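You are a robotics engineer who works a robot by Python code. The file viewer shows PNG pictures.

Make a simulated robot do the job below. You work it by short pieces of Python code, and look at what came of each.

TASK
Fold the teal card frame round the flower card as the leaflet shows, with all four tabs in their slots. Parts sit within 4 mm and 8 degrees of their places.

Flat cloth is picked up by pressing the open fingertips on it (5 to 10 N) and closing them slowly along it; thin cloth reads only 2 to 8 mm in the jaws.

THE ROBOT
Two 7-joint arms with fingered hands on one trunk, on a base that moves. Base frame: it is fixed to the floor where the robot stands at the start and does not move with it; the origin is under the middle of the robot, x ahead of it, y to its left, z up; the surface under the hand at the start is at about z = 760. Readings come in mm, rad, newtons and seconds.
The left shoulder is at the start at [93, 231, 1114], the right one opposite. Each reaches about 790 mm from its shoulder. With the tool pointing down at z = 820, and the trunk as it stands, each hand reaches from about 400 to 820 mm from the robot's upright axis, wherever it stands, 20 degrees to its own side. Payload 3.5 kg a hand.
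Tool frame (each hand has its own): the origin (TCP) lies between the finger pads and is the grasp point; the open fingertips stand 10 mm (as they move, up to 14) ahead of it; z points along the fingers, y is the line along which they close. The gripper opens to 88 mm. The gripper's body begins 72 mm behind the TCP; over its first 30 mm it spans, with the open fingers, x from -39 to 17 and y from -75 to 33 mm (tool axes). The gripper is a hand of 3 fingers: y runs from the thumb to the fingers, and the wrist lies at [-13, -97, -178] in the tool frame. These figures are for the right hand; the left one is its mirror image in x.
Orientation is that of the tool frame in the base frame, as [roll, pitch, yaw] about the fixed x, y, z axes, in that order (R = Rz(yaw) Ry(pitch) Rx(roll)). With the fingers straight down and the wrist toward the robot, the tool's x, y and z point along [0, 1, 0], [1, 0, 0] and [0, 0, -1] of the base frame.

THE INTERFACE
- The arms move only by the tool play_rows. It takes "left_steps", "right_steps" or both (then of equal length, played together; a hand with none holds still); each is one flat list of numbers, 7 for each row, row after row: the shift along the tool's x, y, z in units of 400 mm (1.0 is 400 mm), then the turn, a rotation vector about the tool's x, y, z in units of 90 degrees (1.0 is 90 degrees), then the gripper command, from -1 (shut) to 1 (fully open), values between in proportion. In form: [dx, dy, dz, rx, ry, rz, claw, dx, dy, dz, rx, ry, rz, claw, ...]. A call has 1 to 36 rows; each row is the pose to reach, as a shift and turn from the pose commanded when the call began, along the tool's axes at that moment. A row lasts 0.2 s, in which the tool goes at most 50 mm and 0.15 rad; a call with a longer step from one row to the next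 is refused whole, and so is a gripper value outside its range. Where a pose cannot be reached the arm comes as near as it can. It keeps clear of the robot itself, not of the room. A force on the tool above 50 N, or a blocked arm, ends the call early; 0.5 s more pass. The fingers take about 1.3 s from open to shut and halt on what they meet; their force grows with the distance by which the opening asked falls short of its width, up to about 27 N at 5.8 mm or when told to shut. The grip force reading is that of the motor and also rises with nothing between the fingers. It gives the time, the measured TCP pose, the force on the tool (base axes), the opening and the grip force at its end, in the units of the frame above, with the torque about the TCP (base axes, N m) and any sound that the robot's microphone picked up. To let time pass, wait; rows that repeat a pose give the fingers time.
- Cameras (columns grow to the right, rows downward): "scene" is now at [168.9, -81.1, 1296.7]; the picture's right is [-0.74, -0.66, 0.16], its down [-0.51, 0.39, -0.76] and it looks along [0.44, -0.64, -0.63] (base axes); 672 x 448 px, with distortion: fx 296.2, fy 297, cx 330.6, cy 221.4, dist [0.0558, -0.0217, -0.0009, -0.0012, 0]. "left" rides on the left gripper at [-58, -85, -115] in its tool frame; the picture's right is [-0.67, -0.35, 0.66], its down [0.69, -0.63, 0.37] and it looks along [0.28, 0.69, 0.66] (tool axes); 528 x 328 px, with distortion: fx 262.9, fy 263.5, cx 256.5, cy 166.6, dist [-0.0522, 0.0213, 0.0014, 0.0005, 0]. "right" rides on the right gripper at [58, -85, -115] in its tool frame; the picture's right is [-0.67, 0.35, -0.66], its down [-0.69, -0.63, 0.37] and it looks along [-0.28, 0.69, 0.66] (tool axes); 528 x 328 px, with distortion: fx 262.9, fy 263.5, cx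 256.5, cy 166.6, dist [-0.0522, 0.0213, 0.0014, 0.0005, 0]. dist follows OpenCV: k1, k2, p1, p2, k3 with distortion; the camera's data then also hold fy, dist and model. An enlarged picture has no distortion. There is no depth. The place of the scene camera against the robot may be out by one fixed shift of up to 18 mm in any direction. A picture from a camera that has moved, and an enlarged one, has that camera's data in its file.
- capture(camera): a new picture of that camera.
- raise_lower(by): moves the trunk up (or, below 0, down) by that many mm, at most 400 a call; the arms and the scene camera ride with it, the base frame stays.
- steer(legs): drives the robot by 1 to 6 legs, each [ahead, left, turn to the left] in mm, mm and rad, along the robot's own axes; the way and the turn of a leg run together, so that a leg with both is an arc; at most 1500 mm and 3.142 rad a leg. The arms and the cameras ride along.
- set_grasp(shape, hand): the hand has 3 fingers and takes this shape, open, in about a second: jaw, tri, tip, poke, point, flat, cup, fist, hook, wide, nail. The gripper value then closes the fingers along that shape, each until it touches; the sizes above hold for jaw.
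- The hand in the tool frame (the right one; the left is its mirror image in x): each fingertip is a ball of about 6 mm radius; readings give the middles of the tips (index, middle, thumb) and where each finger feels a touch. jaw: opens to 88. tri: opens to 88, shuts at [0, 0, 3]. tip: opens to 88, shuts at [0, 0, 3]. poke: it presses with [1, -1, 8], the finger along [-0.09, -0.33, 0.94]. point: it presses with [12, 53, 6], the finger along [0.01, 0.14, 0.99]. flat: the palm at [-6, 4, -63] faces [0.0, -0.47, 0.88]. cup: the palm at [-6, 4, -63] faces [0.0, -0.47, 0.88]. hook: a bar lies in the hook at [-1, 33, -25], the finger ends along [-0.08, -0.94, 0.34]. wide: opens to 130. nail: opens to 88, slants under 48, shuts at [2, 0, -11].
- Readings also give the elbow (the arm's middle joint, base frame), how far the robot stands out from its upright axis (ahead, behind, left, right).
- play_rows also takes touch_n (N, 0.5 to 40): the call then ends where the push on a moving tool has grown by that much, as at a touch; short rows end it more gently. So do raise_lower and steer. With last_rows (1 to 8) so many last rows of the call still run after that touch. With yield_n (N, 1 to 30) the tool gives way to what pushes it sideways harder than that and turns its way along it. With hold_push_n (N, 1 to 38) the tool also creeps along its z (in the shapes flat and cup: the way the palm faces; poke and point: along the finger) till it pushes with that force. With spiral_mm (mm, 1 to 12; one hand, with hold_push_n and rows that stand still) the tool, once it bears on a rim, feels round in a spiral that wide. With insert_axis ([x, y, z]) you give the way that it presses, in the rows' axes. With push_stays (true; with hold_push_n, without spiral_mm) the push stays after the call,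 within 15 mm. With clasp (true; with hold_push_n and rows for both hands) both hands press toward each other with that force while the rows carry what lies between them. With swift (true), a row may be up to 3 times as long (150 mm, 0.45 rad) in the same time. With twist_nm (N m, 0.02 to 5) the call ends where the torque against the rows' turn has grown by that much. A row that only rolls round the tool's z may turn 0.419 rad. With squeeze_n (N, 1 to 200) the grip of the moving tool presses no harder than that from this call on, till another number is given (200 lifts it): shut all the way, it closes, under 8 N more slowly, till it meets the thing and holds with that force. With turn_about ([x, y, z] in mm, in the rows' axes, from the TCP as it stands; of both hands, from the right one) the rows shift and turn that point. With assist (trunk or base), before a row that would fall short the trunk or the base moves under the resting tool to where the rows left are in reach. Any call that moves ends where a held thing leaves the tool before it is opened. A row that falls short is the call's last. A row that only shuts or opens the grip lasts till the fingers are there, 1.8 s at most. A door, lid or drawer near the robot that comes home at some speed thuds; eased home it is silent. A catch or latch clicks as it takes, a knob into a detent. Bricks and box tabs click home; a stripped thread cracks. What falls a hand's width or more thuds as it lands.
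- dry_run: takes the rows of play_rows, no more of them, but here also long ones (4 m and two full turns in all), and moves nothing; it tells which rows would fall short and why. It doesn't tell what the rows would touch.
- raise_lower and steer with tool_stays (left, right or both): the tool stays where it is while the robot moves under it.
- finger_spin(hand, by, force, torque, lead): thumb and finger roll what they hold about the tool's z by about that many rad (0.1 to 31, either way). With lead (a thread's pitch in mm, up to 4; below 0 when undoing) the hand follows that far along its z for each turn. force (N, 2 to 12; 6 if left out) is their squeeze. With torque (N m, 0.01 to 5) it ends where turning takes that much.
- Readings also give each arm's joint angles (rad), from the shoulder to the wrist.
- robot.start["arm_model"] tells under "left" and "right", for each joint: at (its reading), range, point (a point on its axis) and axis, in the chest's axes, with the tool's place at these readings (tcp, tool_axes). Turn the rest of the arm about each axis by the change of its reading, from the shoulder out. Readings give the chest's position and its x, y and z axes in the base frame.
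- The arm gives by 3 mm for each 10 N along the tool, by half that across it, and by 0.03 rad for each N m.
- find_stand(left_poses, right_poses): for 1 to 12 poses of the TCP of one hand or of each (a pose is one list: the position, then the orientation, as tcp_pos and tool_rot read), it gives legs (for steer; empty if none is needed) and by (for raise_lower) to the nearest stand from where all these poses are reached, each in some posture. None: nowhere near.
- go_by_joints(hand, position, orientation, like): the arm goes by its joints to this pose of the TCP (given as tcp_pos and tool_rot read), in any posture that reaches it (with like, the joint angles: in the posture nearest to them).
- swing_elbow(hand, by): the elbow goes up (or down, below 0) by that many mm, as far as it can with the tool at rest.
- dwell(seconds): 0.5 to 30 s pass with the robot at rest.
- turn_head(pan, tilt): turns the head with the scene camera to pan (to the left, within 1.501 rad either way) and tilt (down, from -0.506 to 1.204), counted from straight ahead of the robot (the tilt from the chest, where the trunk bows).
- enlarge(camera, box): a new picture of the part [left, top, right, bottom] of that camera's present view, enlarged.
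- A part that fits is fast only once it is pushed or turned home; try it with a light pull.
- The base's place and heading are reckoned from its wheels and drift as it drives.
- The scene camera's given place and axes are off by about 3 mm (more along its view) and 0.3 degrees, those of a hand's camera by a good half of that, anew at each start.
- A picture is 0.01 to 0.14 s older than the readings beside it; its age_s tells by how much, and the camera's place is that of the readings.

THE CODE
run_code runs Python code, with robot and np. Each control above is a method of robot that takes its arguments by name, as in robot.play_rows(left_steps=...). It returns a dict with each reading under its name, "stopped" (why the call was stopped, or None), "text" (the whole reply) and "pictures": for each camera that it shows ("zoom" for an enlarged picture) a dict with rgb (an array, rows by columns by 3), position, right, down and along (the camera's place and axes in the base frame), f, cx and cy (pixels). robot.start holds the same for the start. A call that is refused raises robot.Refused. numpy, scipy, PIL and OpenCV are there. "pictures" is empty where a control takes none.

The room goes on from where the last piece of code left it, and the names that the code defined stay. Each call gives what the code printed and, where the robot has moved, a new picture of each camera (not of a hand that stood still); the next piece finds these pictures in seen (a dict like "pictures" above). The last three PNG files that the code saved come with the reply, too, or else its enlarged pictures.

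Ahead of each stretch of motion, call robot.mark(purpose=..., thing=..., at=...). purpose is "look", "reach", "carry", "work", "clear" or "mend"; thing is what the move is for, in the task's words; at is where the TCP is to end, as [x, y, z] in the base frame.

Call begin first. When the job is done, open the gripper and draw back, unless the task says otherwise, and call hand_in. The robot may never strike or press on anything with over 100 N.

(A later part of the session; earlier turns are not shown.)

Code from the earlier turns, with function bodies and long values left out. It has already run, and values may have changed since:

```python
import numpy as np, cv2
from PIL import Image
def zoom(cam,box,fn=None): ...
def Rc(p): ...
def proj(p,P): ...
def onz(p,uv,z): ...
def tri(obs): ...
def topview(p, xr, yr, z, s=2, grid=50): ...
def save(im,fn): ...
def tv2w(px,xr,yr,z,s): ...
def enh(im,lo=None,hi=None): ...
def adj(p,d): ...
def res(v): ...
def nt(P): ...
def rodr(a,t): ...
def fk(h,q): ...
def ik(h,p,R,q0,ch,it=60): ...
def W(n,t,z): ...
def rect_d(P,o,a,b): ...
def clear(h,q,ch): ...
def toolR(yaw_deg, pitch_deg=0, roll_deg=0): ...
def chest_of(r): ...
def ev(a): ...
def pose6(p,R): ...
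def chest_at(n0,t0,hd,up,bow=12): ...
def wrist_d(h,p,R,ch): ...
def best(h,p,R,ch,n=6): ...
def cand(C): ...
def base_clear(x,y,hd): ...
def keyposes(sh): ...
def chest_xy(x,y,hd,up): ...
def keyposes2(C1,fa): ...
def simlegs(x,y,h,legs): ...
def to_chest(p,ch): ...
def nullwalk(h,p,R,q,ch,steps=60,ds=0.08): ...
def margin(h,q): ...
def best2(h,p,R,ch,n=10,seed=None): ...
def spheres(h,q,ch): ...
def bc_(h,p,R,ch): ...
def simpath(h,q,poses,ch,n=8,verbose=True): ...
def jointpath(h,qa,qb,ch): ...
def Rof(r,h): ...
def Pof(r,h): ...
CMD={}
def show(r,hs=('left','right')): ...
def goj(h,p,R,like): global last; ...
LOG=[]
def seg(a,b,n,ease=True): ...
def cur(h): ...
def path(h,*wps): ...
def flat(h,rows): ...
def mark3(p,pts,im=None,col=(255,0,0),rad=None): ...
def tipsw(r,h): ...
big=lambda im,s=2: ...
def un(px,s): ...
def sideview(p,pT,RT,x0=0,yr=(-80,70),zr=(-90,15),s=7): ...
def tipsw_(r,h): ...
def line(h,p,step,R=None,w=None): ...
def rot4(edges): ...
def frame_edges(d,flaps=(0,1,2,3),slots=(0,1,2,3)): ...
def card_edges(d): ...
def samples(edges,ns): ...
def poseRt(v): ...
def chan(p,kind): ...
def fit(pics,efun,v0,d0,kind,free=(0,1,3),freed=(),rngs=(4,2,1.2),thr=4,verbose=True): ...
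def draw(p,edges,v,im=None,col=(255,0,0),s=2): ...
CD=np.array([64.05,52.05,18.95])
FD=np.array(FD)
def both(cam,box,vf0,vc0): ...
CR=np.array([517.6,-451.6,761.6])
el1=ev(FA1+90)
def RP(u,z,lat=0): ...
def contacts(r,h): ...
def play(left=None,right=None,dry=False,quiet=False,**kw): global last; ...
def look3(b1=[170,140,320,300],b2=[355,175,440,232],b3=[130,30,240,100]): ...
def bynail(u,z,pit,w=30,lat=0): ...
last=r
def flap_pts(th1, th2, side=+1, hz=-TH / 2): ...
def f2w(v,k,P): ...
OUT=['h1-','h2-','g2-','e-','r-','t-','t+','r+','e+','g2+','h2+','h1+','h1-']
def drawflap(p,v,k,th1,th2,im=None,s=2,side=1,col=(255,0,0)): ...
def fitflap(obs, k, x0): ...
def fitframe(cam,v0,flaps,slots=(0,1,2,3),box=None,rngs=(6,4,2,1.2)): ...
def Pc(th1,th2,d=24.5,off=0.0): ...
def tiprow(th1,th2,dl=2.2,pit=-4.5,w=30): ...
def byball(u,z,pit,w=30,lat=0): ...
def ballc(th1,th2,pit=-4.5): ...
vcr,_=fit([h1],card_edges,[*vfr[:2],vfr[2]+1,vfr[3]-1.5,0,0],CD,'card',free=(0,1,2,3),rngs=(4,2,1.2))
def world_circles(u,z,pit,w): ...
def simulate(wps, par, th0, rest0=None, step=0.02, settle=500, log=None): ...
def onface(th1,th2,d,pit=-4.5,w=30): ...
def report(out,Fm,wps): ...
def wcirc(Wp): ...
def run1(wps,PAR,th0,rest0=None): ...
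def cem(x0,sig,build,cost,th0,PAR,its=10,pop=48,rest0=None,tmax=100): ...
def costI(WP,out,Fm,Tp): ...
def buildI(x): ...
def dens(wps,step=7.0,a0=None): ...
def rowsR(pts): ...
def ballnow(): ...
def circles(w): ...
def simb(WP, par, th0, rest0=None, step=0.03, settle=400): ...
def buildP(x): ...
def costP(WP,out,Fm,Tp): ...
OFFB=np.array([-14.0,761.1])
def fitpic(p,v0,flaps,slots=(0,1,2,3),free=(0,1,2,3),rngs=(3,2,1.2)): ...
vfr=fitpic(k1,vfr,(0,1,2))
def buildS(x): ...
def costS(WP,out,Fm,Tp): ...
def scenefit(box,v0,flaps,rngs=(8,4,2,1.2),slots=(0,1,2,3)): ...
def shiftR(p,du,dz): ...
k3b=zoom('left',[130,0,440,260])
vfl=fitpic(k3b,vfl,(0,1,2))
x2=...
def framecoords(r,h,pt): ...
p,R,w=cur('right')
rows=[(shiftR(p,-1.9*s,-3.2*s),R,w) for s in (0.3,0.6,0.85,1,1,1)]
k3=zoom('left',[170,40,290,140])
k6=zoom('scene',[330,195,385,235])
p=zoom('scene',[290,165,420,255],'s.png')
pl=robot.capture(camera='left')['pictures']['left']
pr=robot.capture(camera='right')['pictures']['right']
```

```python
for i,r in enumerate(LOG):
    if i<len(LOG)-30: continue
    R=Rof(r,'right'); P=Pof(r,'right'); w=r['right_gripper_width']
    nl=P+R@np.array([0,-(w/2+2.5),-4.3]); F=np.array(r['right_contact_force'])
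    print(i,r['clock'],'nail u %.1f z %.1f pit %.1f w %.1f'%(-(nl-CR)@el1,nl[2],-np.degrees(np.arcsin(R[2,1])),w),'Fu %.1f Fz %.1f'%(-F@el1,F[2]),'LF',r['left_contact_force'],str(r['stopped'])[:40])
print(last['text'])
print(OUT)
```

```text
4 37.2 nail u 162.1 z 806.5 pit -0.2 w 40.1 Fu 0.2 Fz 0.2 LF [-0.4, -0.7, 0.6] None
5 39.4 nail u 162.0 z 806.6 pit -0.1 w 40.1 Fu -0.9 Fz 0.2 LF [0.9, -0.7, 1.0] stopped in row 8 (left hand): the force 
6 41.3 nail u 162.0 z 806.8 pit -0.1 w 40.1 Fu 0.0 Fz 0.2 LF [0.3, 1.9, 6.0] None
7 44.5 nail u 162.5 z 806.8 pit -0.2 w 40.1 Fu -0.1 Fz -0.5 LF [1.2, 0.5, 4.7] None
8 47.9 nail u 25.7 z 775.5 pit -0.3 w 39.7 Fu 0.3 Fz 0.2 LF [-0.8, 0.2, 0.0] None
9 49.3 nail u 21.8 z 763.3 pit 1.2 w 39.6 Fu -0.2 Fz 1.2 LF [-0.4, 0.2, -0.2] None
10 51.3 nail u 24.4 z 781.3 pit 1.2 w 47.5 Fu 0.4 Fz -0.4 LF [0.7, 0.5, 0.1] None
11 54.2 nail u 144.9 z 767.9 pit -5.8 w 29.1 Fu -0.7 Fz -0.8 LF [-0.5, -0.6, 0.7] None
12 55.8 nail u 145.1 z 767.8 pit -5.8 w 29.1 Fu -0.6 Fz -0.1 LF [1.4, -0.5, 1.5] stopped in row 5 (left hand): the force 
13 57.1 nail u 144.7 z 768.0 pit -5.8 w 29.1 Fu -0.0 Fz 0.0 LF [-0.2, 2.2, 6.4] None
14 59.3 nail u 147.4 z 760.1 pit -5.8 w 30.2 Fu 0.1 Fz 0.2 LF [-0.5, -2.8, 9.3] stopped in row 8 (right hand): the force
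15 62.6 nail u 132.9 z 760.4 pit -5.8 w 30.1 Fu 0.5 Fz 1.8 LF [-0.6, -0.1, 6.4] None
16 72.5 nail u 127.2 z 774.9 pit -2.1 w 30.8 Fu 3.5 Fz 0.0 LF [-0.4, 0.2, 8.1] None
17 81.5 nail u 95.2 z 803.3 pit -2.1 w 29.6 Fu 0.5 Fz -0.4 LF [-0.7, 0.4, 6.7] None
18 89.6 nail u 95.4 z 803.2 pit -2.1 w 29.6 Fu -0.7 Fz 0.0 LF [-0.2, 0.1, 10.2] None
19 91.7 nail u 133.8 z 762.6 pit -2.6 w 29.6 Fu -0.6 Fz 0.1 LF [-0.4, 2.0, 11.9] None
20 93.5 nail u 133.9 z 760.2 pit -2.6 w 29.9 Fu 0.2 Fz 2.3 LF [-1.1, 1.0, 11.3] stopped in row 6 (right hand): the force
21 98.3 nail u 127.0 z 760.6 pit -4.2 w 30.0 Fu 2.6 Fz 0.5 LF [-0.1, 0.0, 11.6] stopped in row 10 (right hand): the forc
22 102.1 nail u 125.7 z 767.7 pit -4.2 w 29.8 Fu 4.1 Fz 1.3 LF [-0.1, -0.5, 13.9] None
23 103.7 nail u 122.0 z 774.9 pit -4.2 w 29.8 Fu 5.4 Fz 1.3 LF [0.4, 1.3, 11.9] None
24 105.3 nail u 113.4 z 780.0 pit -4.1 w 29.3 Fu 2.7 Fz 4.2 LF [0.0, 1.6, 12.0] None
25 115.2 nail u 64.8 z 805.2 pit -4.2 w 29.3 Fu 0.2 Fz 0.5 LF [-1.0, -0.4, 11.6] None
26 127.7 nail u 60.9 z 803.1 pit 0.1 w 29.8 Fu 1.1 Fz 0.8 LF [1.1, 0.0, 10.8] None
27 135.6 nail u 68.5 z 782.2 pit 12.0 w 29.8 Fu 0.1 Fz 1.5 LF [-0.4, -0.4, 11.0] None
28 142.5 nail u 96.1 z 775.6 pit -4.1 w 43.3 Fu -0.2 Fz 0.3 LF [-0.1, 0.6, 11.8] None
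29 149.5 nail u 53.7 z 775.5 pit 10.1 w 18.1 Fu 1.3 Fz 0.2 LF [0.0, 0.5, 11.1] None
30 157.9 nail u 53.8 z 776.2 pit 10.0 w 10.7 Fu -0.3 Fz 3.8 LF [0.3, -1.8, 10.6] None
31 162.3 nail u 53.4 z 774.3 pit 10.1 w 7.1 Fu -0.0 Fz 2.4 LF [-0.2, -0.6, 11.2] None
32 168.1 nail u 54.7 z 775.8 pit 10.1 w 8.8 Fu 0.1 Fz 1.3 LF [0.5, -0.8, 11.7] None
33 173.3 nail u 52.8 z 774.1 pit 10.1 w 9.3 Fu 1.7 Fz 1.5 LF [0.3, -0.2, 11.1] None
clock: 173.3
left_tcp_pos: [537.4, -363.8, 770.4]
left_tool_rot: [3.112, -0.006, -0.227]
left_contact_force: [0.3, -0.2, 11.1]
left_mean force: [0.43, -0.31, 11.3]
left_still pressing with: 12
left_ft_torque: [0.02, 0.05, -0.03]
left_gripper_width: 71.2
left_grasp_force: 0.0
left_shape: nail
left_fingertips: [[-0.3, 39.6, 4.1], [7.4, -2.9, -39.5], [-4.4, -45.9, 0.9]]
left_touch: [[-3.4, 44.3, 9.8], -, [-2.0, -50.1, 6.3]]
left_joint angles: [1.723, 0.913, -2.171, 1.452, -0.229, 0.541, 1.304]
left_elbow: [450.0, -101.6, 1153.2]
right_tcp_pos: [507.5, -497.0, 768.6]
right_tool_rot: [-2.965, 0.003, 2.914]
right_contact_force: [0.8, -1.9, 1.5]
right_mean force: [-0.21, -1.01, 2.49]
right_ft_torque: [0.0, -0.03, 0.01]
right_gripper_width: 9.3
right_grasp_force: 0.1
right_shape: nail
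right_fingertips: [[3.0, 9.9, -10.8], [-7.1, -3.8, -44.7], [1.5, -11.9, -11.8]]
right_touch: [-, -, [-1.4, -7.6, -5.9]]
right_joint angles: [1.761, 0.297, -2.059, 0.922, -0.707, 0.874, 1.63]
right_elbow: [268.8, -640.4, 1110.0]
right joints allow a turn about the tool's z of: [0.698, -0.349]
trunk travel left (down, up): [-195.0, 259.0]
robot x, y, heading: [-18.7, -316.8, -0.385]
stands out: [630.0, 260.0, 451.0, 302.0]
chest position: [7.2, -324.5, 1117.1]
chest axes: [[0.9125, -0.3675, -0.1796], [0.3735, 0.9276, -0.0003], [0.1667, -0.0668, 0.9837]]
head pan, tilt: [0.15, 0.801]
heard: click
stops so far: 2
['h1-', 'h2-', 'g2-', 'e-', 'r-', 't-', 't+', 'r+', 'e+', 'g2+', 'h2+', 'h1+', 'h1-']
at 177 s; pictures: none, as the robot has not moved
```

```python
FAc=-13.15
EL=ev(FAc+90); EF=ev(FAc)
FC={'right':np.array([*vfr[:2],0.]),'left':np.array([*vfl[:2],0.])}
Z0=761.1
def outv(h): return -EL if h=='right' else EL
def TR(h,pit): return toolR(FAc+90 if h=='right' else FAc-90,pit)
def FP(h,u,z,lat=0): return FC[h]+u*outv(h)+lat*EF+np.array([0,0,Z0+z])
def fco(h,P): return np.array([(P-FC[h])@outv(h),P[2]-Z0,(P-FC[h])@EF])
def tipsF(r,h): return {n:fco(h,Pof(r,h)+Rof(r,h)@np.array(t)).round(1).tolist() for n,t in zip(('index','middle','thumb'),r[h+'_fingertips'])}
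def rep(r,h):
    F=np.array(r.get(h+'_mean force',r[h+'_contact_force'])); R=Rof(r,h); w=r[h+'_gripper_width']
    print(h,'tcp',fco(h,Pof(r,h)).round(1),'nail',fco(h,Pof(r,h)+R@np.array([0,-(w/2+2.5),-4.3])).round(1),tipsF(r,h),'Fu %.1f Fz %.1f'%(F@outv(h),F[2]),'touch',r[h+'_touch'])
rep(last,'right'); rep(last,'left')
p,R,w=cur('right')
tgt=p+1.0*outv('right')+np.array([0,0,0.8])
robot.mark(purpose='reach',thing='folded right wall of the frame (ease the pinch, to hold the frame)',at=[float(a) for a in tgt])
r=play(right=path('right',(tgt,R,20,3),(tgt,R,20,2)),squeeze_n=200)
rep(r,'right'); rep(r,'left')
zoom('left',[170,20,310,140],'zl.png'); zoom('scene',[325,190,385,240],'zs.png')
```

```text
right tcp [60.7  7.5  2. ] nail [67. 13.  2.] {'index': [49.1, 16.4, -1.0], 'middle': [56.6, 52.2, 9.0], 'thumb': [70.3, 21.2, 0.5]} Fu 1.0 Fz 2.5 touch [None, None, [-1.4, -7.6, -5.9]]
left tcp [79.5  9.3  1. ] nail [117.7  12.5   0.9] {'index': [39.8, 6.4, 0.8], 'middle': [83.6, 48.7, 8.2], 'thumb': [125.4, 7.0, -3.5]} Fu -0.2 Fz 11.3 touch [[-3.4, 44.3, 9.8], None, [-2.0, -50.1, 6.3]]
t 178.9 stopped: None chest [7.4, -324.6, 1117.1]
right [507.2, -497.4, 768.6] yaw 76.9 pitch 10.1 roll -0.1 F [0.4, 0.3, 0.4] w 19.0 g 0.1 tips [[1.7, 15.6, -10.3], [-7.8, -3.6, -40.9], [2.2, -16.0, -12.3]] q [1.76, 0.3, -2.06, 0.93, -0.71, 0.87, 1.63] clear leaf 74
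  > left_mean force: [0.65, -1.2, 11.22]
  > left_still pressing with: 12
  > left_touch: [[-2.8, 43.6, 8.7], -, [-1.1, -50.0, 6.9]]
  > right_mean force: [-0.21, 0.04, 0.26]
  > right joints allow a turn about the tool's z of: [0.698, -0.349]
  > stops so far: 2
Traceback (most recent call last):
  File "code88", line 18, in <module>
    rep(r,'right'); rep(r,'left')
    ~~~^^^^^^^^^^^
  File "code88", line 12, in rep
    print(h,'tcp',fco(h,Pof(r,h)).round(1),'nail',fco(h,Pof(r,h)+R@np.array([0,-(w/2+2.5),-4.3])).round(1),tipsF(r,h),'Fu %.1f Fz %.1f'%(F@outv(h),F[2]),'touch',r[h+'_touch'])
                                                                                                                                                                 ~^^^^^^^^^^^^
KeyError: 'right_touch'
at 179 s; pictures: scene, right
```

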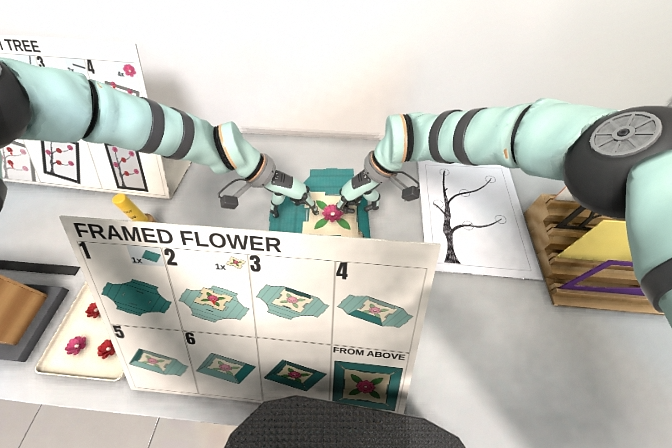

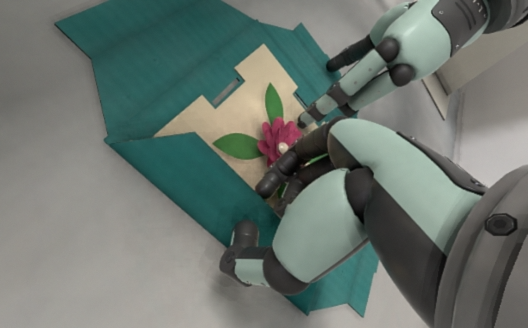

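```python
def rep(r,h):
    F=np.array(r.get(h+'_mean force',r[h+'_contact_force'])); R=Rof(r,h); w=r[h+'_gripper_width']
    print(h,'tcp',fco(h,Pof(r,h)).round(1),'nail',fco(h,Pof(r,h)+R@np.array([0,-(w/2+2.5),-4.3])).round(1),tipsF(r,h),'Fu %.1f Fz %.1f'%(F@outv(h),F[2]),'touch',r.get(h+'_touch'))
rep(last,'right'); rep(last,'left')
zoom('left',[170,20,310,140],'zl.png'); zoom('scene',[325,190,385,240],'zs.png'); zoom('scene',[90,230,420,420],'leaf.png')
```

```text
right tcp [61.2  7.5  1.8] nail [72.2 13.8  1.8] {'index': [44.0, 14.9, 0.1], 'middle': [57.5, 48.4, 9.6], 'thumb': [74.7, 22.4, -0.4]} Fu 0.0 Fz 0.3 touch None
left tcp [79.4  9.4  1.2] nail [117.7  12.5   1. ] {'index': [39.7, 6.5, 1.0], 'middle': [83.5, 48.8, 8.3], 'thumb': [125.2, 7.1, -3.4]} Fu -1.0 Fz 11.2 touch [[-2.8, 43.6, 8.7], None, [-1.1, -50.0, 6.9]]
at 182 s; pictures: zl.png, zs.png, leaf.png
```

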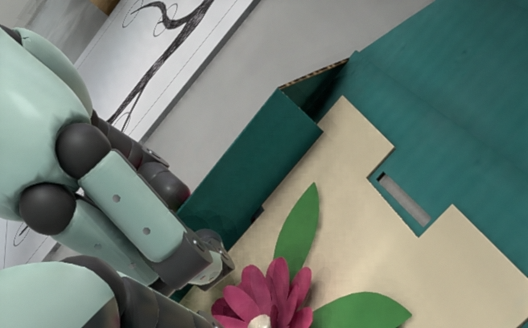

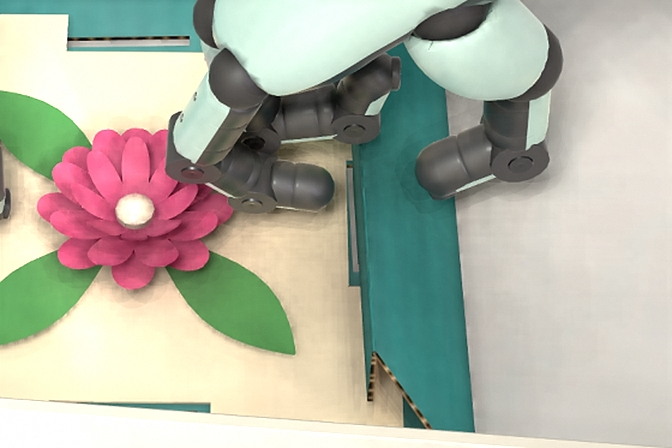

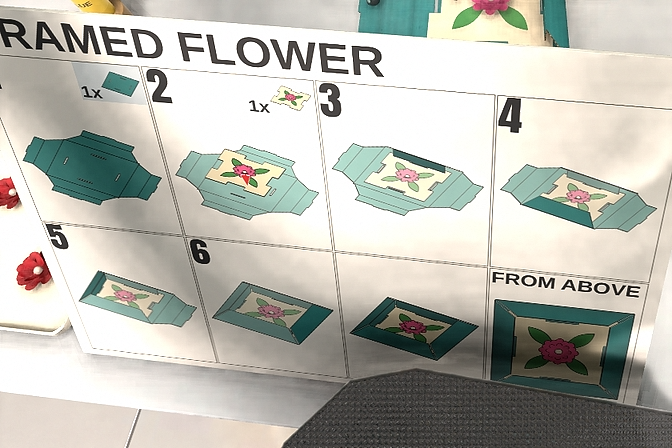

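```python
p,R,w=cur('right')
tgt=p+1.6*outv('right')+np.array([0,0,-5.3])
robot.mark(purpose='reach',thing='teal card frame (hold it down at the folded wall)',at=[float(a) for a in tgt])
r=play(right=path('right',(tgt,R,16.5,3),(tgt,R,16.5,5)),hold_push_n=9,push_stays=True)
rep(r,'right'); rep(r,'left')
zoom('left',[170,20,310,140],'zl.png'); zoom('scene',[305,185,385,240],'zs.png')
```

```text
t 184.3 stopped: None chest [5.9, -323.7, 1116.7]
right [506.9, -496.5, 764.7] yaw 77.0 pitch 10.1 roll -0.3 F [0.4, 2.4, 9.8] w 17.5 g 0.1 tips [[1.0, 15.6, -11.3], [-7.4, -4.5, -39.7], [2.1, -14.4, -12.4]] q [1.75, 0.29, -2.06, 0.91, -0.71, 0.87, 1.62] clear leaf 71
  > left_mean force: [0.28, -0.95, 12.43]
  > left_still pressing with: 12
  > left_touch: [[-2.6, 43.8, 9.6], -, [-1.6, -49.4, 7.4]]
  > right_mean force: [1.34, 4.28, 10.3]
  > right_still pressing with: 9
  > right_touch: [-, [-8.5, 2.3, -20.7], -]
  > right joints allow a turn about the tool's z of: [0.698, -0.349]
  > stops so far: 2
right tcp [60.3  3.6  1.3] nail [70.7  9.8  1.3] {'index': [43.0, 12.0, 0.2], 'middle': [57.8, 43.5, 8.5], 'thumb': [72.4, 18.3, -0.8]} Fu -4.5 Fz 10.3 touch [None, [-8.5, 2.3, -20.7], None]
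left tcp [81.   8.4  1.9] nail [119.3  11.5   1.8] {'index': [41.3, 5.5, 1.7], 'middle': [85.1, 47.8, 9.0], 'thumb': [126.8, 6.1, -2.6]} Fu -0.9 Fz 12.4 touch [[-2.6, 43.8, 9.6], None, [-1.6, -49.4, 7.4]]
at 185 s; pictures: scene, zl.png, zs.png
```

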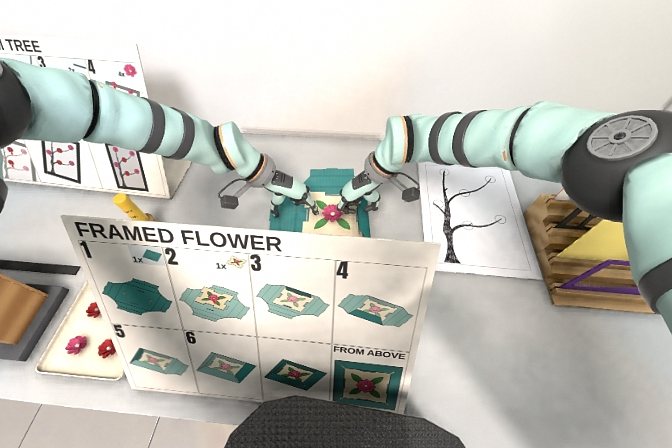

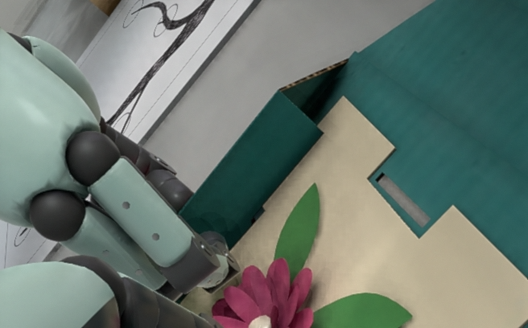

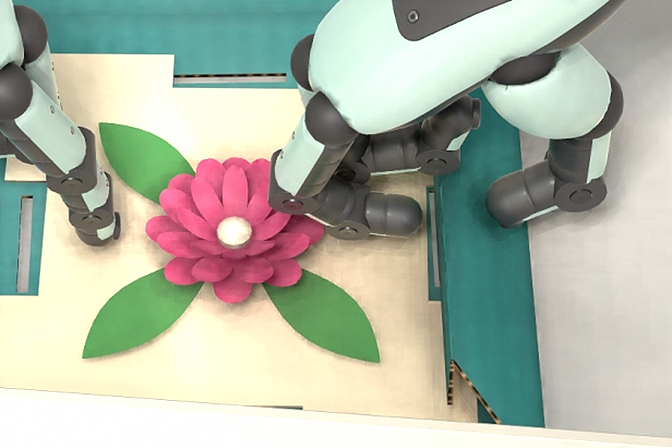

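```python
def bnail(h,u,z,pit,w=30,lat=0):
    R=TR(h,pit); return (FP(h,u,z,lat)-R@np.array([0,-(w/2+2.5),-4.3]),R,w)
def bball(h,u,z,pit,w=30,lat=0):
    R=TR(h,pit); return (FP(h,u,z,lat)-R@np.array([0,-(w/2+5.3),-10.8]),R,w)
def tipr(h,th1,th2,du,dz,dl=2.2,pit=-4.5,w=30,lat=0):
    a=np.radians(max(0,th1+th2-15)); P=Pc(th1,th2)+np.array([du,dz])-dl*np.array([np.cos(a),np.sin(a)]); return bnail(h,P[0],P[1],pit,w,lat)
def rowsB(h,pts,du=0,dz=0,lat=0): return [bball(h,a[0]+du,a[1]+dz,a[2],a[3],lat) for a in pts]
def ballcmd(h):
    p,R,w=cur(h); B=fco(h,p+R@np.array([0,-(w/2+5.3),-10.8])); return np.array([B[0],B[1],-np.degrees(np.arcsin(R[2,1])),w])
q=np.array(last['left_joint angles']); ch=chest_of(last)
print(clear('left',q,ch))
poses=[bnail('left',146,7,-4.5),bnail('left',136,-2,-4.5),bnail('left',122,20,-4.5),bball('left',79,48.5,0),bball('left',85,27.5,12),bball('left',114,21,-4,44),bball('left',71,21,10,10)]
simpath('left',q,[(a[0],a[1]) for a in poses],ch)
print(last['left_elbow'],CMD['left'],Pof(last,'left'))
```

```text
{'leaf': np.float64(55.503852387432325), 'leaf2': np.float64(185.09896260035418), 'glue': np.float64(153.53407933175518), 'wall': np.float64(216.24220987393892), 'box': np.float64(222.9846818421646)}
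   left [ 547. -316.  765.] True clear 40 minq6 0.55 [ 1.63  1.02 -2.11  1.42 -0.25  0.66  1.15]
   left [ 545. -326.  756.] True clear 36 minq6 0.64 [ 1.61  0.99 -2.1   1.4  -0.24  0.64  1.16]
   left [ 542. -340.  778.] True clear 37 minq6 0.62 [ 1.68  0.99 -2.13  1.44 -0.24  0.62  1.21]
   left [ 532. -384.  799.] True clear 51 minq6 0.54 [ 1.83  0.86 -2.23  1.47 -0.23  0.54  1.41]
   left [ 534. -375.  774.] True clear 79 minq6 0.51 [ 1.92  0.69 -2.41  1.42 -0.26  0.51  1.57]
   left [ 538. -357.  773.] True clear 49 minq6 0.51 [ 1.68  0.94 -2.13  1.43 -0.23  0.59  1.26]
   left [ 533. -380.  770.] True clear 54 minq6 0.51 [ 1.89  0.7  -2.38  1.41 -0.26  0.51  1.55]
[450.7, -104.1, 1149.7] (array([ 537.97188762, -363.95518528,  765.79998097]), array([[ 0.9738934 , -0.22679853, -0.00969923],
       [-0.22700363, -0.97318281, -0.03720978],
       [-0.001     ,  0.03844012, -0.99926041]])) [ 538.6 -362.6  769.5]
at 185 s; pictures: none, as the robot has not moved
```

```python
p,R,w=cur('left')
a=bnail('left',146,6,-4.5)
robot.mark(purpose='reach',thing='left flap of the teal card frame (its tab edge)',at=[float(x) for x in a[0]])
rows=path('left',(p+np.array([0,0,13])+4*outv('left'),R,80,2),(a[0]+np.array([0,0,7]),a[1],34,5),(a[0],a[1],30,2),(a[0],a[1],30,1))
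r=play(left=rows)
rep(r,'left'); rep(r,'right')
vfl=fitframe('left',vfl,(0,1),slots=(0,1,2)); 
pl=robot.capture(camera='left')['pictures']['left']
Image.fromarray(draw(pl,frame_edges(FD,flaps=(0,1,2)),vfl)).save('l.png')
vfr2=fitframe('right',vfr,(0,),slots=(0,1))
zoom('scene',[265,180,385,260],'zs.png')
```

```text
t 188.9 stopped: None chest [7.2, -324.8, 1117.4]
left [548.0, -317.2, 763.3] yaw -103.1 pitch -3.6 roll 0.2 F [-0.8, -0.3, 0.4] w 30.3 g 0.1 tips [[-0.6, 20.6, -11.4], [7.4, -2.9, -39.5], [-0.6, -21.0, -11.7]] q [1.64, 1.03, -2.13, 1.45, -0.25, 0.62, 1.17] clear leaf 42
  > right_still pressing with: 9
  > right_touch: [-, [-8.2, 1.8, -19.6], -]
  > left joints allow a turn about the tool's z of: [4.538, -2.443]
  > stops so far: 2
left tcp [127.3   2.2   0.7] nail [145.2   5.4   0.7] {'index': [107.5, 14.9, 0.1], 'middle': [132.7, 41.5, 8.0], 'thumb': [149.0, 12.5, 0.1]} Fu -0.5 Fz 0.4 touch None
right tcp [60.7  3.7  1.9] nail [71.1  9.9  1.9] {'index': [43.4, 12.1, 0.8], 'middle': [56.1, 43.9, 8.9], 'thumb': [72.8, 18.4, -0.3]} Fu -1.5 Fz 9.5 touch [None, [-8.2, 1.8, -19.6], None]
pose [ 516.47 -440.81  762.53  -13.23    0.      0.  ] dims [] n 71 mad 0.06
pose [ 519.28 -436.5   759.78  -13.03    0.      0.  ] dims [] n 55 mad 0.06
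at 189 s; pictures: scene, left, l.png, zs.png
```

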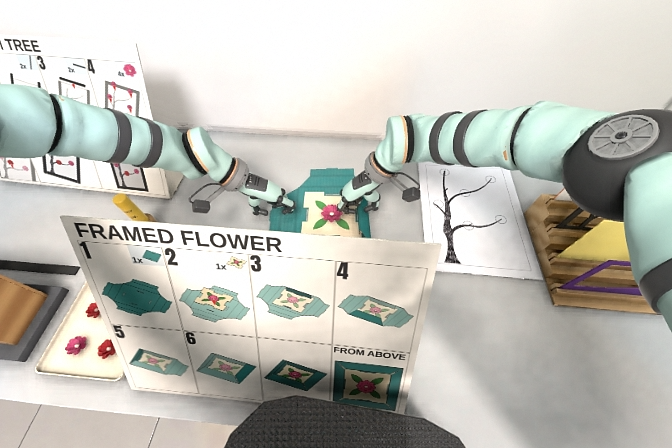

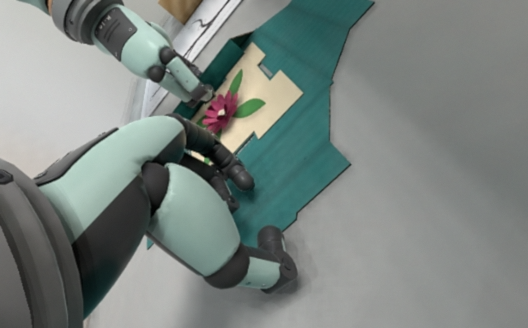

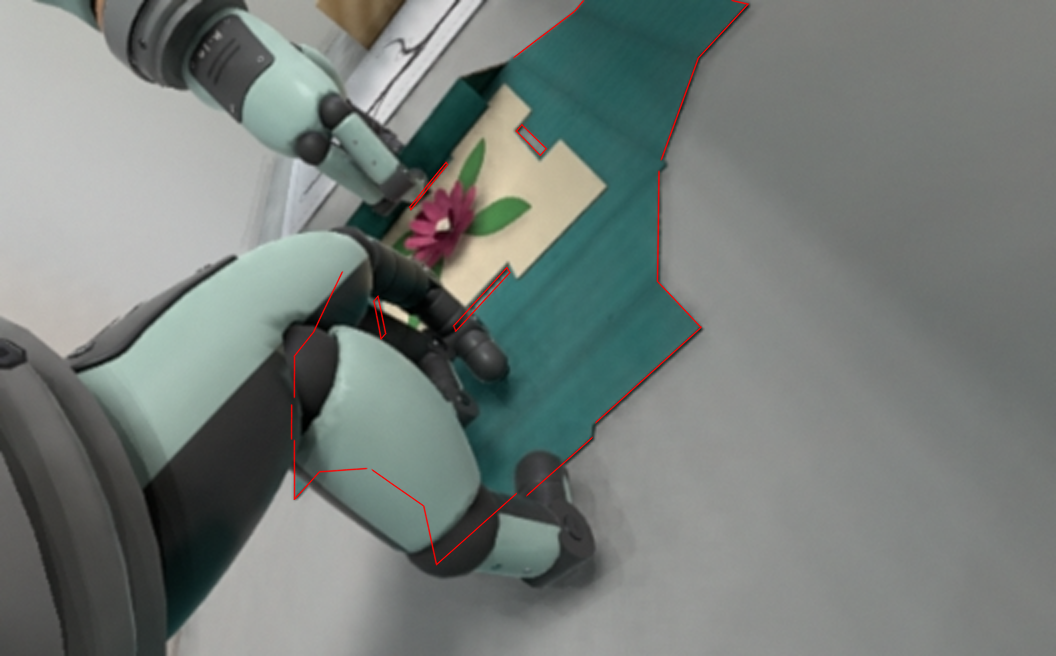

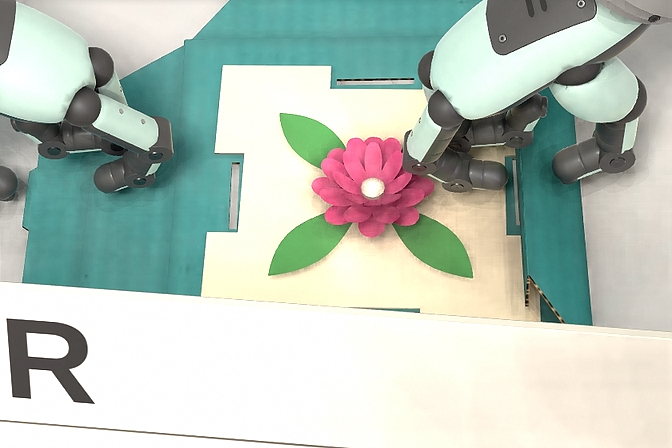

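```python
FC['left']=np.array([*vfl[:2],0.])
CMD['left']=(Pof(last,'left'),Rof(last,'left'))
a=bnail('left',144,1.5,-4.5); b=bnail('left',143.5,-4,-4.5)
robot.mark(purpose='reach',thing='left flap of the teal card frame (its tab edge)',at=[float(x) for x in bnail('left',138,-1,-4.5)[0]])
rows=seg(cur('left'),a,2,ease=False)+seg(a,b,6,ease=False)
r=play(left=rows,touch_n=2.0)
rep(r,'left'); print('cmd nail',fco('left',CMD['left'][0]+CMD['left'][1]@np.array([0,-17.5,-4.3])).round(2))
```

```text
t 191.1 stopped: stopped in row 8 (left hand): the force on the tool changed by as much as was asked; the commanded pose now lies on the row's line, as far along as the tool got chest [7.1, -324.7, 1117.4]
left [544.6, -317.1, 756.3] yaw -103.2 pitch -4.4 roll -0.2 F [0.6, -0.4, 1.0] w 30.7 g 0.0 tips [[-0.6, 20.6, -11.4], [7.4, -2.9, -39.5], [-1.3, -22.7, -12.8]] q [1.61, 1.02, -2.1, 1.44, -0.24, 0.63, 1.15] clear leaf 37
  > left_touch: [-, -, [-0.6, -22.7, -4.9]]
  > right_still pressing with: 9
  > right_touch: [-, [-8.6, 1.0, -20.1], -]
  > left joints allow a turn about the tool's z of: [4.538, -2.443]
  > stops so far: 2
  > stopped in row 8 (left hand): the force on the tool changed by as much as was asked; the commanded pose now lies on the row's line, as far along as the tool got
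left tcp [126.9  -4.8  -0.7] nail [145.   -1.9  -0.7] {'index': [107.2, 8.2, -1.3], 'middle': [132.8, 34.3, 6.8], 'thumb': [150.5, 6.2, -2.0]} Fu -0.3 Fz 1.0 touch [None, None, [-0.6, -22.7, -4.9]]
cmd nail [143.7  -1.8  -0. ]
at 191 s; pictures: scene, left
```

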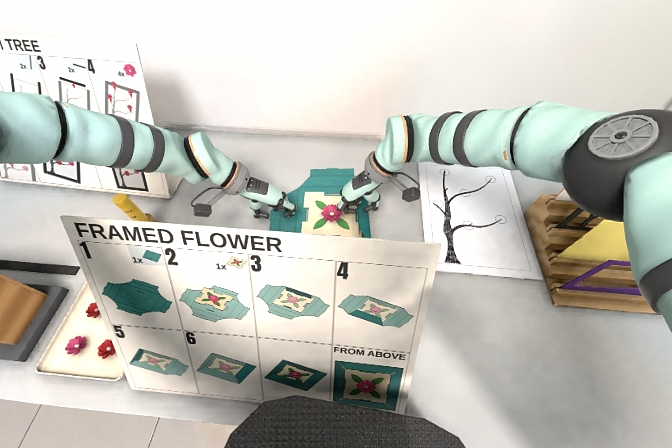

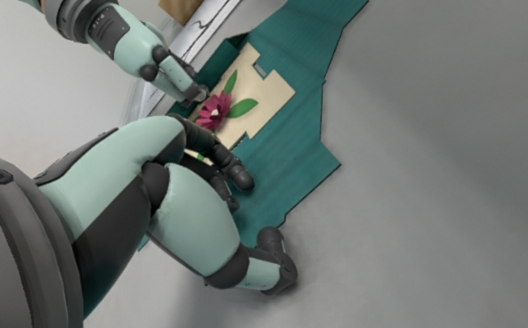

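```python
for i in range(19,26):
    r=LOG[i]; R=Rof(r,'right'); P=Pof(r,'right'); t=np.array(r['right_fingertips'][2]); B=P+R@t; nl=P+R@np.array([0,-17.5,-4.3]); F=np.array(r['right_contact_force'])
    print(i,'nominal nail u %.1f z %.1f'%(-(nl-CR)@el1,nl[2]-Z0),'ball u %.1f z %.1f'%(-(B-CR)@el1,B[2]-Z0),t,r.get('right_touch'),'Fu %.1f Fz %.1f'%(-F@el1,F[2]),r.get('right_mean force'))
```

```text
19 nominal nail u 134.0 z 1.5 ball u 137.5 z 7.9 [  1.3 -20.7 -10.9] None Fu -0.6 Fz 0.1 None
20 nominal nail u 133.9 z -0.9 ball u 137.4 z 5.5 [  1.3 -20.7 -10.9] [[4.1, 18.2, -4.0], None, None] Fu 0.2 Fz 2.3 None
21 nominal nail u 127.0 z -0.5 ball u 132.5 z 6.6 [  1.5 -22.5 -11.8] [None, None, [-2.6, -18.0, -4.9]] Fu 2.6 Fz 0.5 None
22 nominal nail u 125.8 z 6.6 ball u 132.0 z 13.0 [  1.  -23.2 -11.1] [None, None, [-3.3, -17.8, -4.2]] Fu 4.1 Fz 1.3 None
23 nominal nail u 122.1 z 13.8 ball u 127.2 z 21.4 [  1.4 -22.  -12.2] [None, None, [-2.5, -16.9, -4.3]] Fu 5.4 Fz 1.3 None
24 nominal nail u 113.8 z 18.8 ball u 117.1 z 26.8 [  0.8 -20.2 -12.5] [None, None, [-2.1, -15.3, -6.2]] Fu 2.7 Fz 4.2 None
25 nominal nail u 65.2 z 44.1 ball u 68.9 z 50.7 [  1.5 -20.7 -11.1] None Fu 0.2 Fz 0.5 None
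at 191 s; pictures: none, as the robot has not moved
```

```python
b=bnail('left',134,-1.9,-4.5)
robot.mark(purpose='work',thing='left flap of the teal card frame (catch its edge with the nail)',at=[float(x) for x in b[0]])
r=play(left=seg(cur('left'),b,8,ease=False),touch_n=4.5)
rep(r,'left'); rep(r,'right'); print(r['left_fingertips'],'cmd nail',fco('left',CMD['left'][0]+CMD['left'][1]@np.array([0,-17.5,-4.3])).round(2))
v=fitframe('left',vfl,(0,1),slots=(0,1)); print(fco('left',v[:3]).round(1))
v=fitframe('right',vfr2,(0,),slots=(0,1))
zoom('left',[230,180,350,290],'zl.png')
```

```text
t 192.7 stopped: stopped in row 6 (left hand): the force on the tool changed by as much as was asked; the commanded pose now lies on the row's line, as far along as the tool got chest [7.4, -324.6, 1117.3]
left [545.0, -319.1, 756.6] yaw -103.2 pitch -4.4 roll -0.2 F [-0.6, 1.8, 0.9] w 30.6 g 0.0 tips [[-0.6, 20.6, -11.4], [7.4, -2.9, -39.5], [-1.3, -22.7, -12.8]] q [1.61, 1.02, -2.1, 1.43, -0.24, 0.63, 1.15] clear leaf 37
  > left_touch: [-, -, [1.6, -18.4, -5.4]]
  > right_still pressing with: 9
  > right_touch: [-, [-8.0, 1.6, -20.2], -]
  > left joints allow a turn about the tool's z of: [4.538, -2.443]
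  > stops so far: 2
  > stopped in row 6 (left hand): the force on the tool changed by as much as was asked; the commanded pose now lies on the row's line, as far along as the tool got
left tcp [125.   -4.5   0.1] nail [143.1  -1.6   0.1] {'index': [105.4, 8.5, -0.5], 'middle': [131.0, 34.6, 7.7], 'thumb': [148.6, 6.5, -1.1]} Fu 1.6 Fz 0.9 touch [None, None, [1.6, -18.4, -5.4]]
right tcp [61.2  4.6  1.8] nail [71.6 10.8  1.8] {'index': [43.9, 13.0, 0.8], 'middle': [57.6, 45.2, 9.2], 'thumb': [73.3, 19.3, -0.3]} Fu -0.4 Fz 7.9 touch [None, [-8.0, 1.6, -20.2], None]
[[-0.6, 20.6, -11.4], [7.4, -2.9, -39.5], [-1.3, -22.7, -12.8]] cmd nail [142.8   -1.81  -0.  ]
pose [ 518.85 -441.49  761.78  -13.37    0.      0.  ] dims [] n 55 mad 0.06
[-0.1  0.7  2.5]
pose [ 519.38 -437.45  760.03  -13.16    0.      0.  ] dims [] n 55 mad 0.07
at 193 s; pictures: scene, zl.png
```

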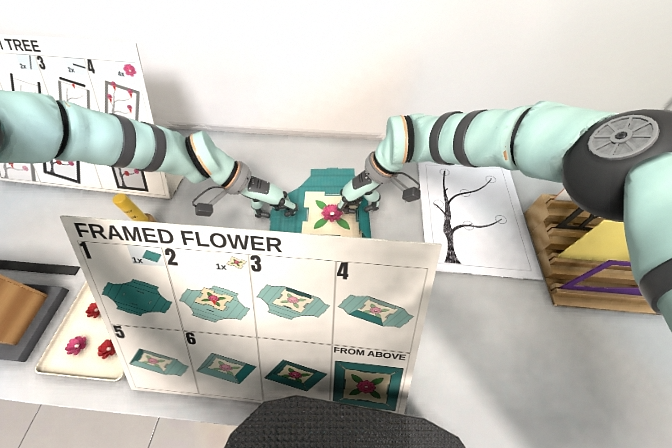

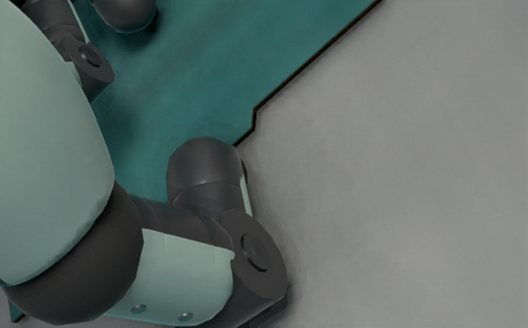

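```python
pz=zoom('left',[230,180,350,290])
R=Rof(last,'left'); P=Pof(last,'left')
im=draw(pz,frame_edges(FD,flaps=(0,1,2)),v:=fitframe('left',vfl,(0,1),slots=(0,1),box=[230,100,400,290]))
for t,col in ((last['left_fingertips'][2],(255,255,0)),(last['left_touch'][2],(0,255,255)),(last['left_fingertips'][0],(255,255,0))):
    B=P+R@np.array(t); uv=(proj(pz,B)+.5)*2-.5; rr=6*pz['f']/np.linalg.norm(B-np.array(pz['position']))*2
    cv2.circle(im,(int(uv[0]),int(uv[1])),int(rr) if col[2]==0 else 3,col,1); print(uv/2,rr/2)
Image.fromarray(im).save('zl.png')
ps=zoom('scene',[245,185,301,225],'zs.png')
pr=zoom('right',[330,20,430,110],'zr.png')
```

```text
pose [ 518.88 -441.36  761.88  -13.33    0.      0.  ] dims [] n 100 mad 0.06
[215.3901004  199.17209893] 35.29188843714917
[220.24041079 195.27746323] 33.04042034323754
[133.34328331  21.98126543] 29.51651468772271
at 193 s; pictures: zl.png, zs.png, zr.png
```

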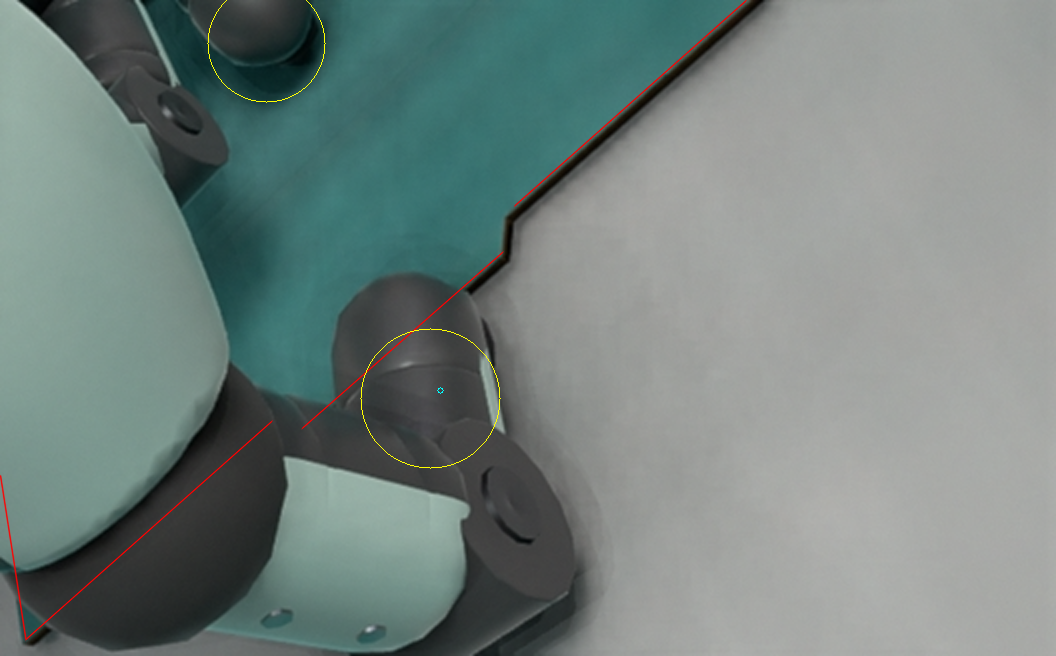

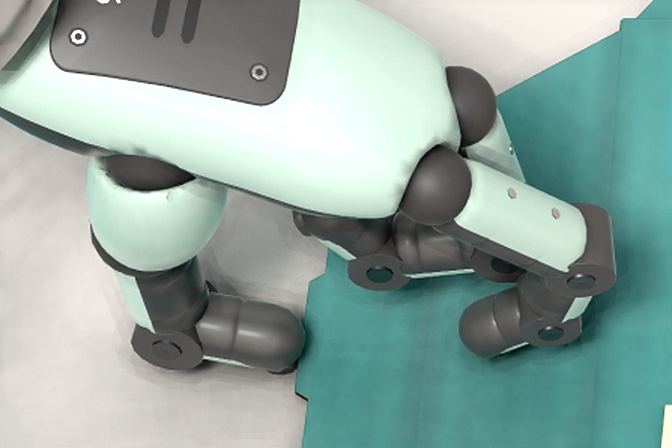

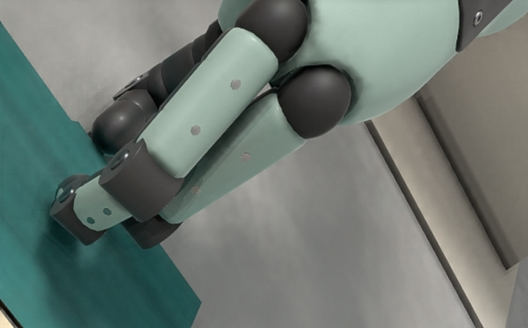

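```python
EDGE=[(0,0),(1,4),(2,9),(3,15),(3,22),(3,30),(2,38),(1,46),(0,54),(0,62)]
rows=[tipr('left',a,b,5.8,-2.3) for a,b in EDGE]
rows=[rows[0]]+rows
robot.mark(purpose='work',thing='left flap of the teal card frame (bend up its inner strip)',at=[float(x) for x in rows[-1][0]])
r=play(left=rows)
rep(r,'left'); rep(r,'right')
zoom('scene',[245,180,325,240],'zs.png'); zoom('right',[280,0,430,120],'zr.png')
```

```text
t 195.4 stopped: None chest [7.5, -325.0, 1117.4]
left [541.8, -333.0, 776.3] yaw -103.2 pitch -4.4 roll -0.2 F [0.9, 1.4, 0.7] w 30.6 g 0.1 tips [[-0.6, 20.6, -11.4], [7.4, -2.9, -39.5], [-0.8, -20.4, -11.9]] q [1.68, 1.02, -2.13, 1.48, -0.24, 0.61, 1.21] clear leaf 48
  > left_touch: [-, -, [0.8, -16.6, -5.6]]
  > right_still pressing with: 9
  > right_touch: [-, [-7.9, 0.5, -20.4], [-1.7, -12.1, -5.3]]
  > left joints allow a turn about the tool's z of: [4.538, -2.443]
  > stops so far: 2
left tcp [110.7  15.2   0.1] nail [128.8  18.1   0.2] {'index': [91.1, 28.2, -0.4], 'middle': [116.7, 54.3, 7.7], 'thumb': [132.0, 25.5, -0.6]} Fu 1.6 Fz 0.7 touch [None, None, [0.8, -16.6, -5.6]]
right tcp [63.   4.   3.4] nail [73.8 10.3  3.4] {'index': [45.7, 12.4, 2.3], 'middle': [59.7, 43.1, 9.9], 'thumb': [77.1, 18.1, 1.3]} Fu 1.2 Fz 9.7 touch [None, [-7.9, 0.5, -20.4], [-1.7, -12.1, -5.3]]
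at 196 s; pictures: scene, left, zs.png, zr.png
```

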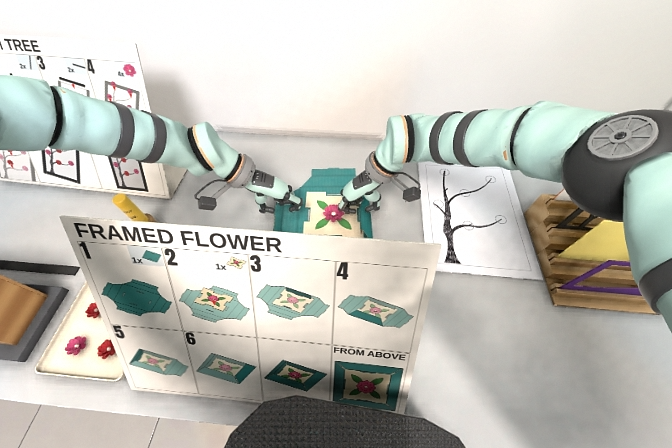

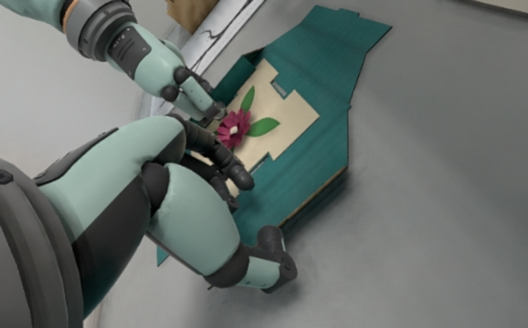

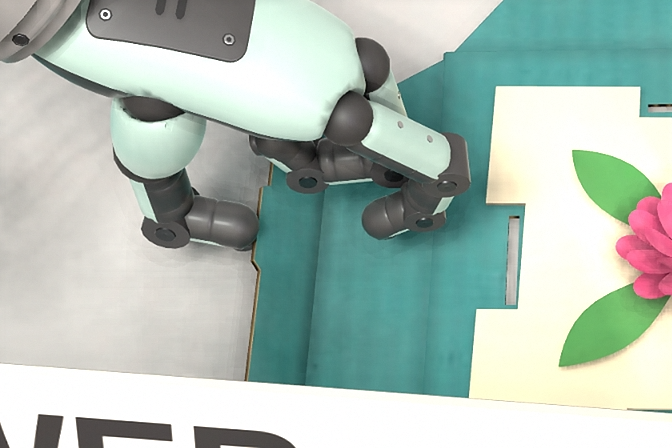

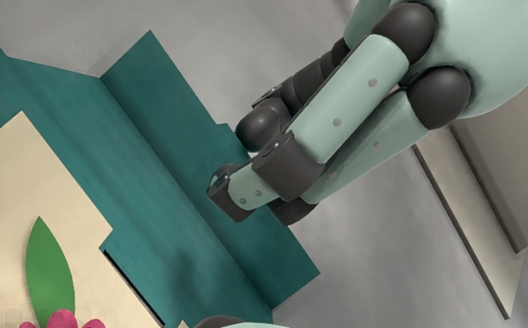

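```python
vfl=fitframe('left',vfl+np.array([1,-3,0,0,0,0]),(0,),slots=(0,1),box=[230,0,400,170]); print('left frame shift',fco('left',vfl[:3]).round(1))
vfr=fitframe('right',vfr+np.array([0,-3,0,0,0,0]),(0,),slots=(0,1),box=[60,0,300,160]); print('right frame shift',fco('right',vfr[:3]).round(1))
pz=zoom('right',[280,0,430,120])
x=fitflap([(pz,vfr,'e-',1,(150,30)),(pz,vfr,'g2-',1,(100,76)),(pz,vfr,'e+',1,(319,273)),(pz,vfr,'g2+',1,(273,309))],1,[0,55])
Image.fromarray(drawflap(pz,vfr,1,*x)).save('zr.png')
```

```text
pose [ 513.55 -439.32  765.52  -13.14    0.      0.  ] dims [] n 28 mad 0.14
left frame shift [ 0.8  4.4 -3.2]
pose [ 519.61 -441.32  761.28  -12.76    0.      0.  ] dims [] n 61 mad 0.06
right frame shift [3.7 0.2 1.1]
angles [-10.8  14.8] res mm [ 32.7  69.8  41.9  65.9 -57.7 -56.7 -52.2 -59.4]
at 196 s; pictures: zr.png
```

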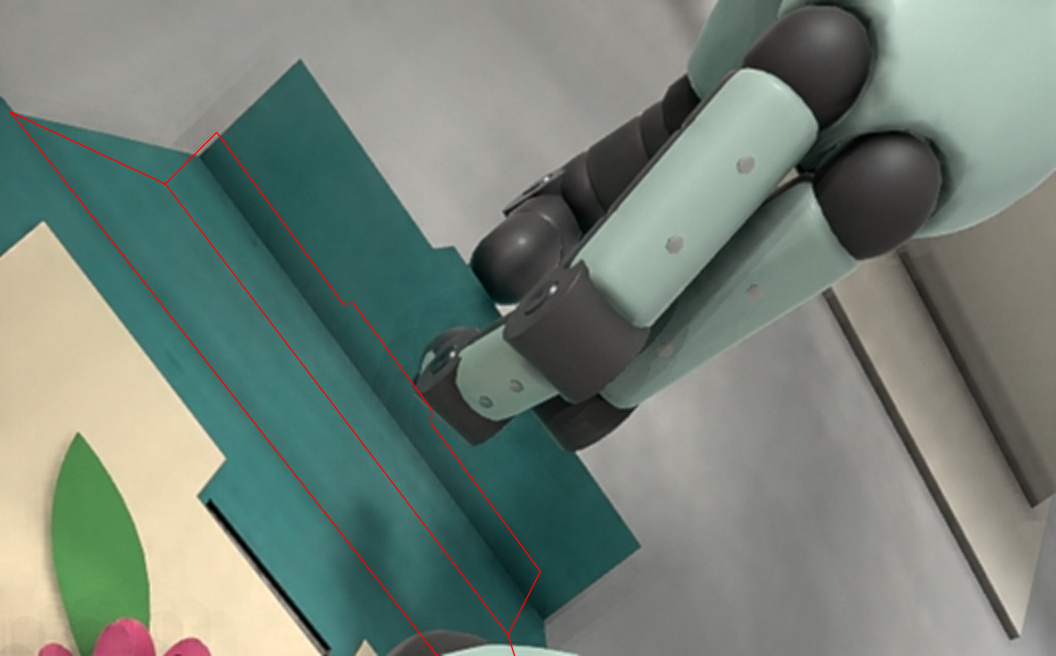

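```python
vfl=fitframe('left',np.array([517.5,-444.5,762.3,-12.9,0,0]),(2,),slots=(1,2),box=[230,0,400,170]); print('left frame shift',fco('left',vfl[:3]).round(1))
vfr=fitframe('right',vfr,(2,),slots=(1,2),box=[40,0,300,160]); print('right frame shift',fco('right',vfr[:3]).round(1))
x=fitflap([(pz,vfr,'e+',1,(150,30)),(pz,vfr,'g2+',1,(100,76)),(pz,vfr,'e-',1,(319,273)),(pz,vfr,'g2-',1,(273,309))],1,[0,55])
Image.fromarray(drawflap(pz,vfr,1,*x)).save('zr.png')
pl=robot.capture(camera='left')['pictures']['left']
Image.fromarray(drawflap(pl,vfl,1,*x,im=draw(pl,frame_edges(FD,flaps=(2,)),vfl))).save('l.png')
```

```text
pose [ 517.08 -443.87  762.22  -13.02    0.      0.  ] dims [] n 225 mad 0.14
left frame shift [-2.8  1.1  1.3]
pose [ 519.95 -441.56  761.69  -13.11    0.      0.  ] dims [] n 133 mad 0.12
right frame shift [3.9 0.6 1.5]
angles [ 3.2 41.7] res mm [ 0.1  0.2  0.4  0.5  0.1 -0.3  0.2  0.6]
at 196 s; pictures: zr.png, l.png
```

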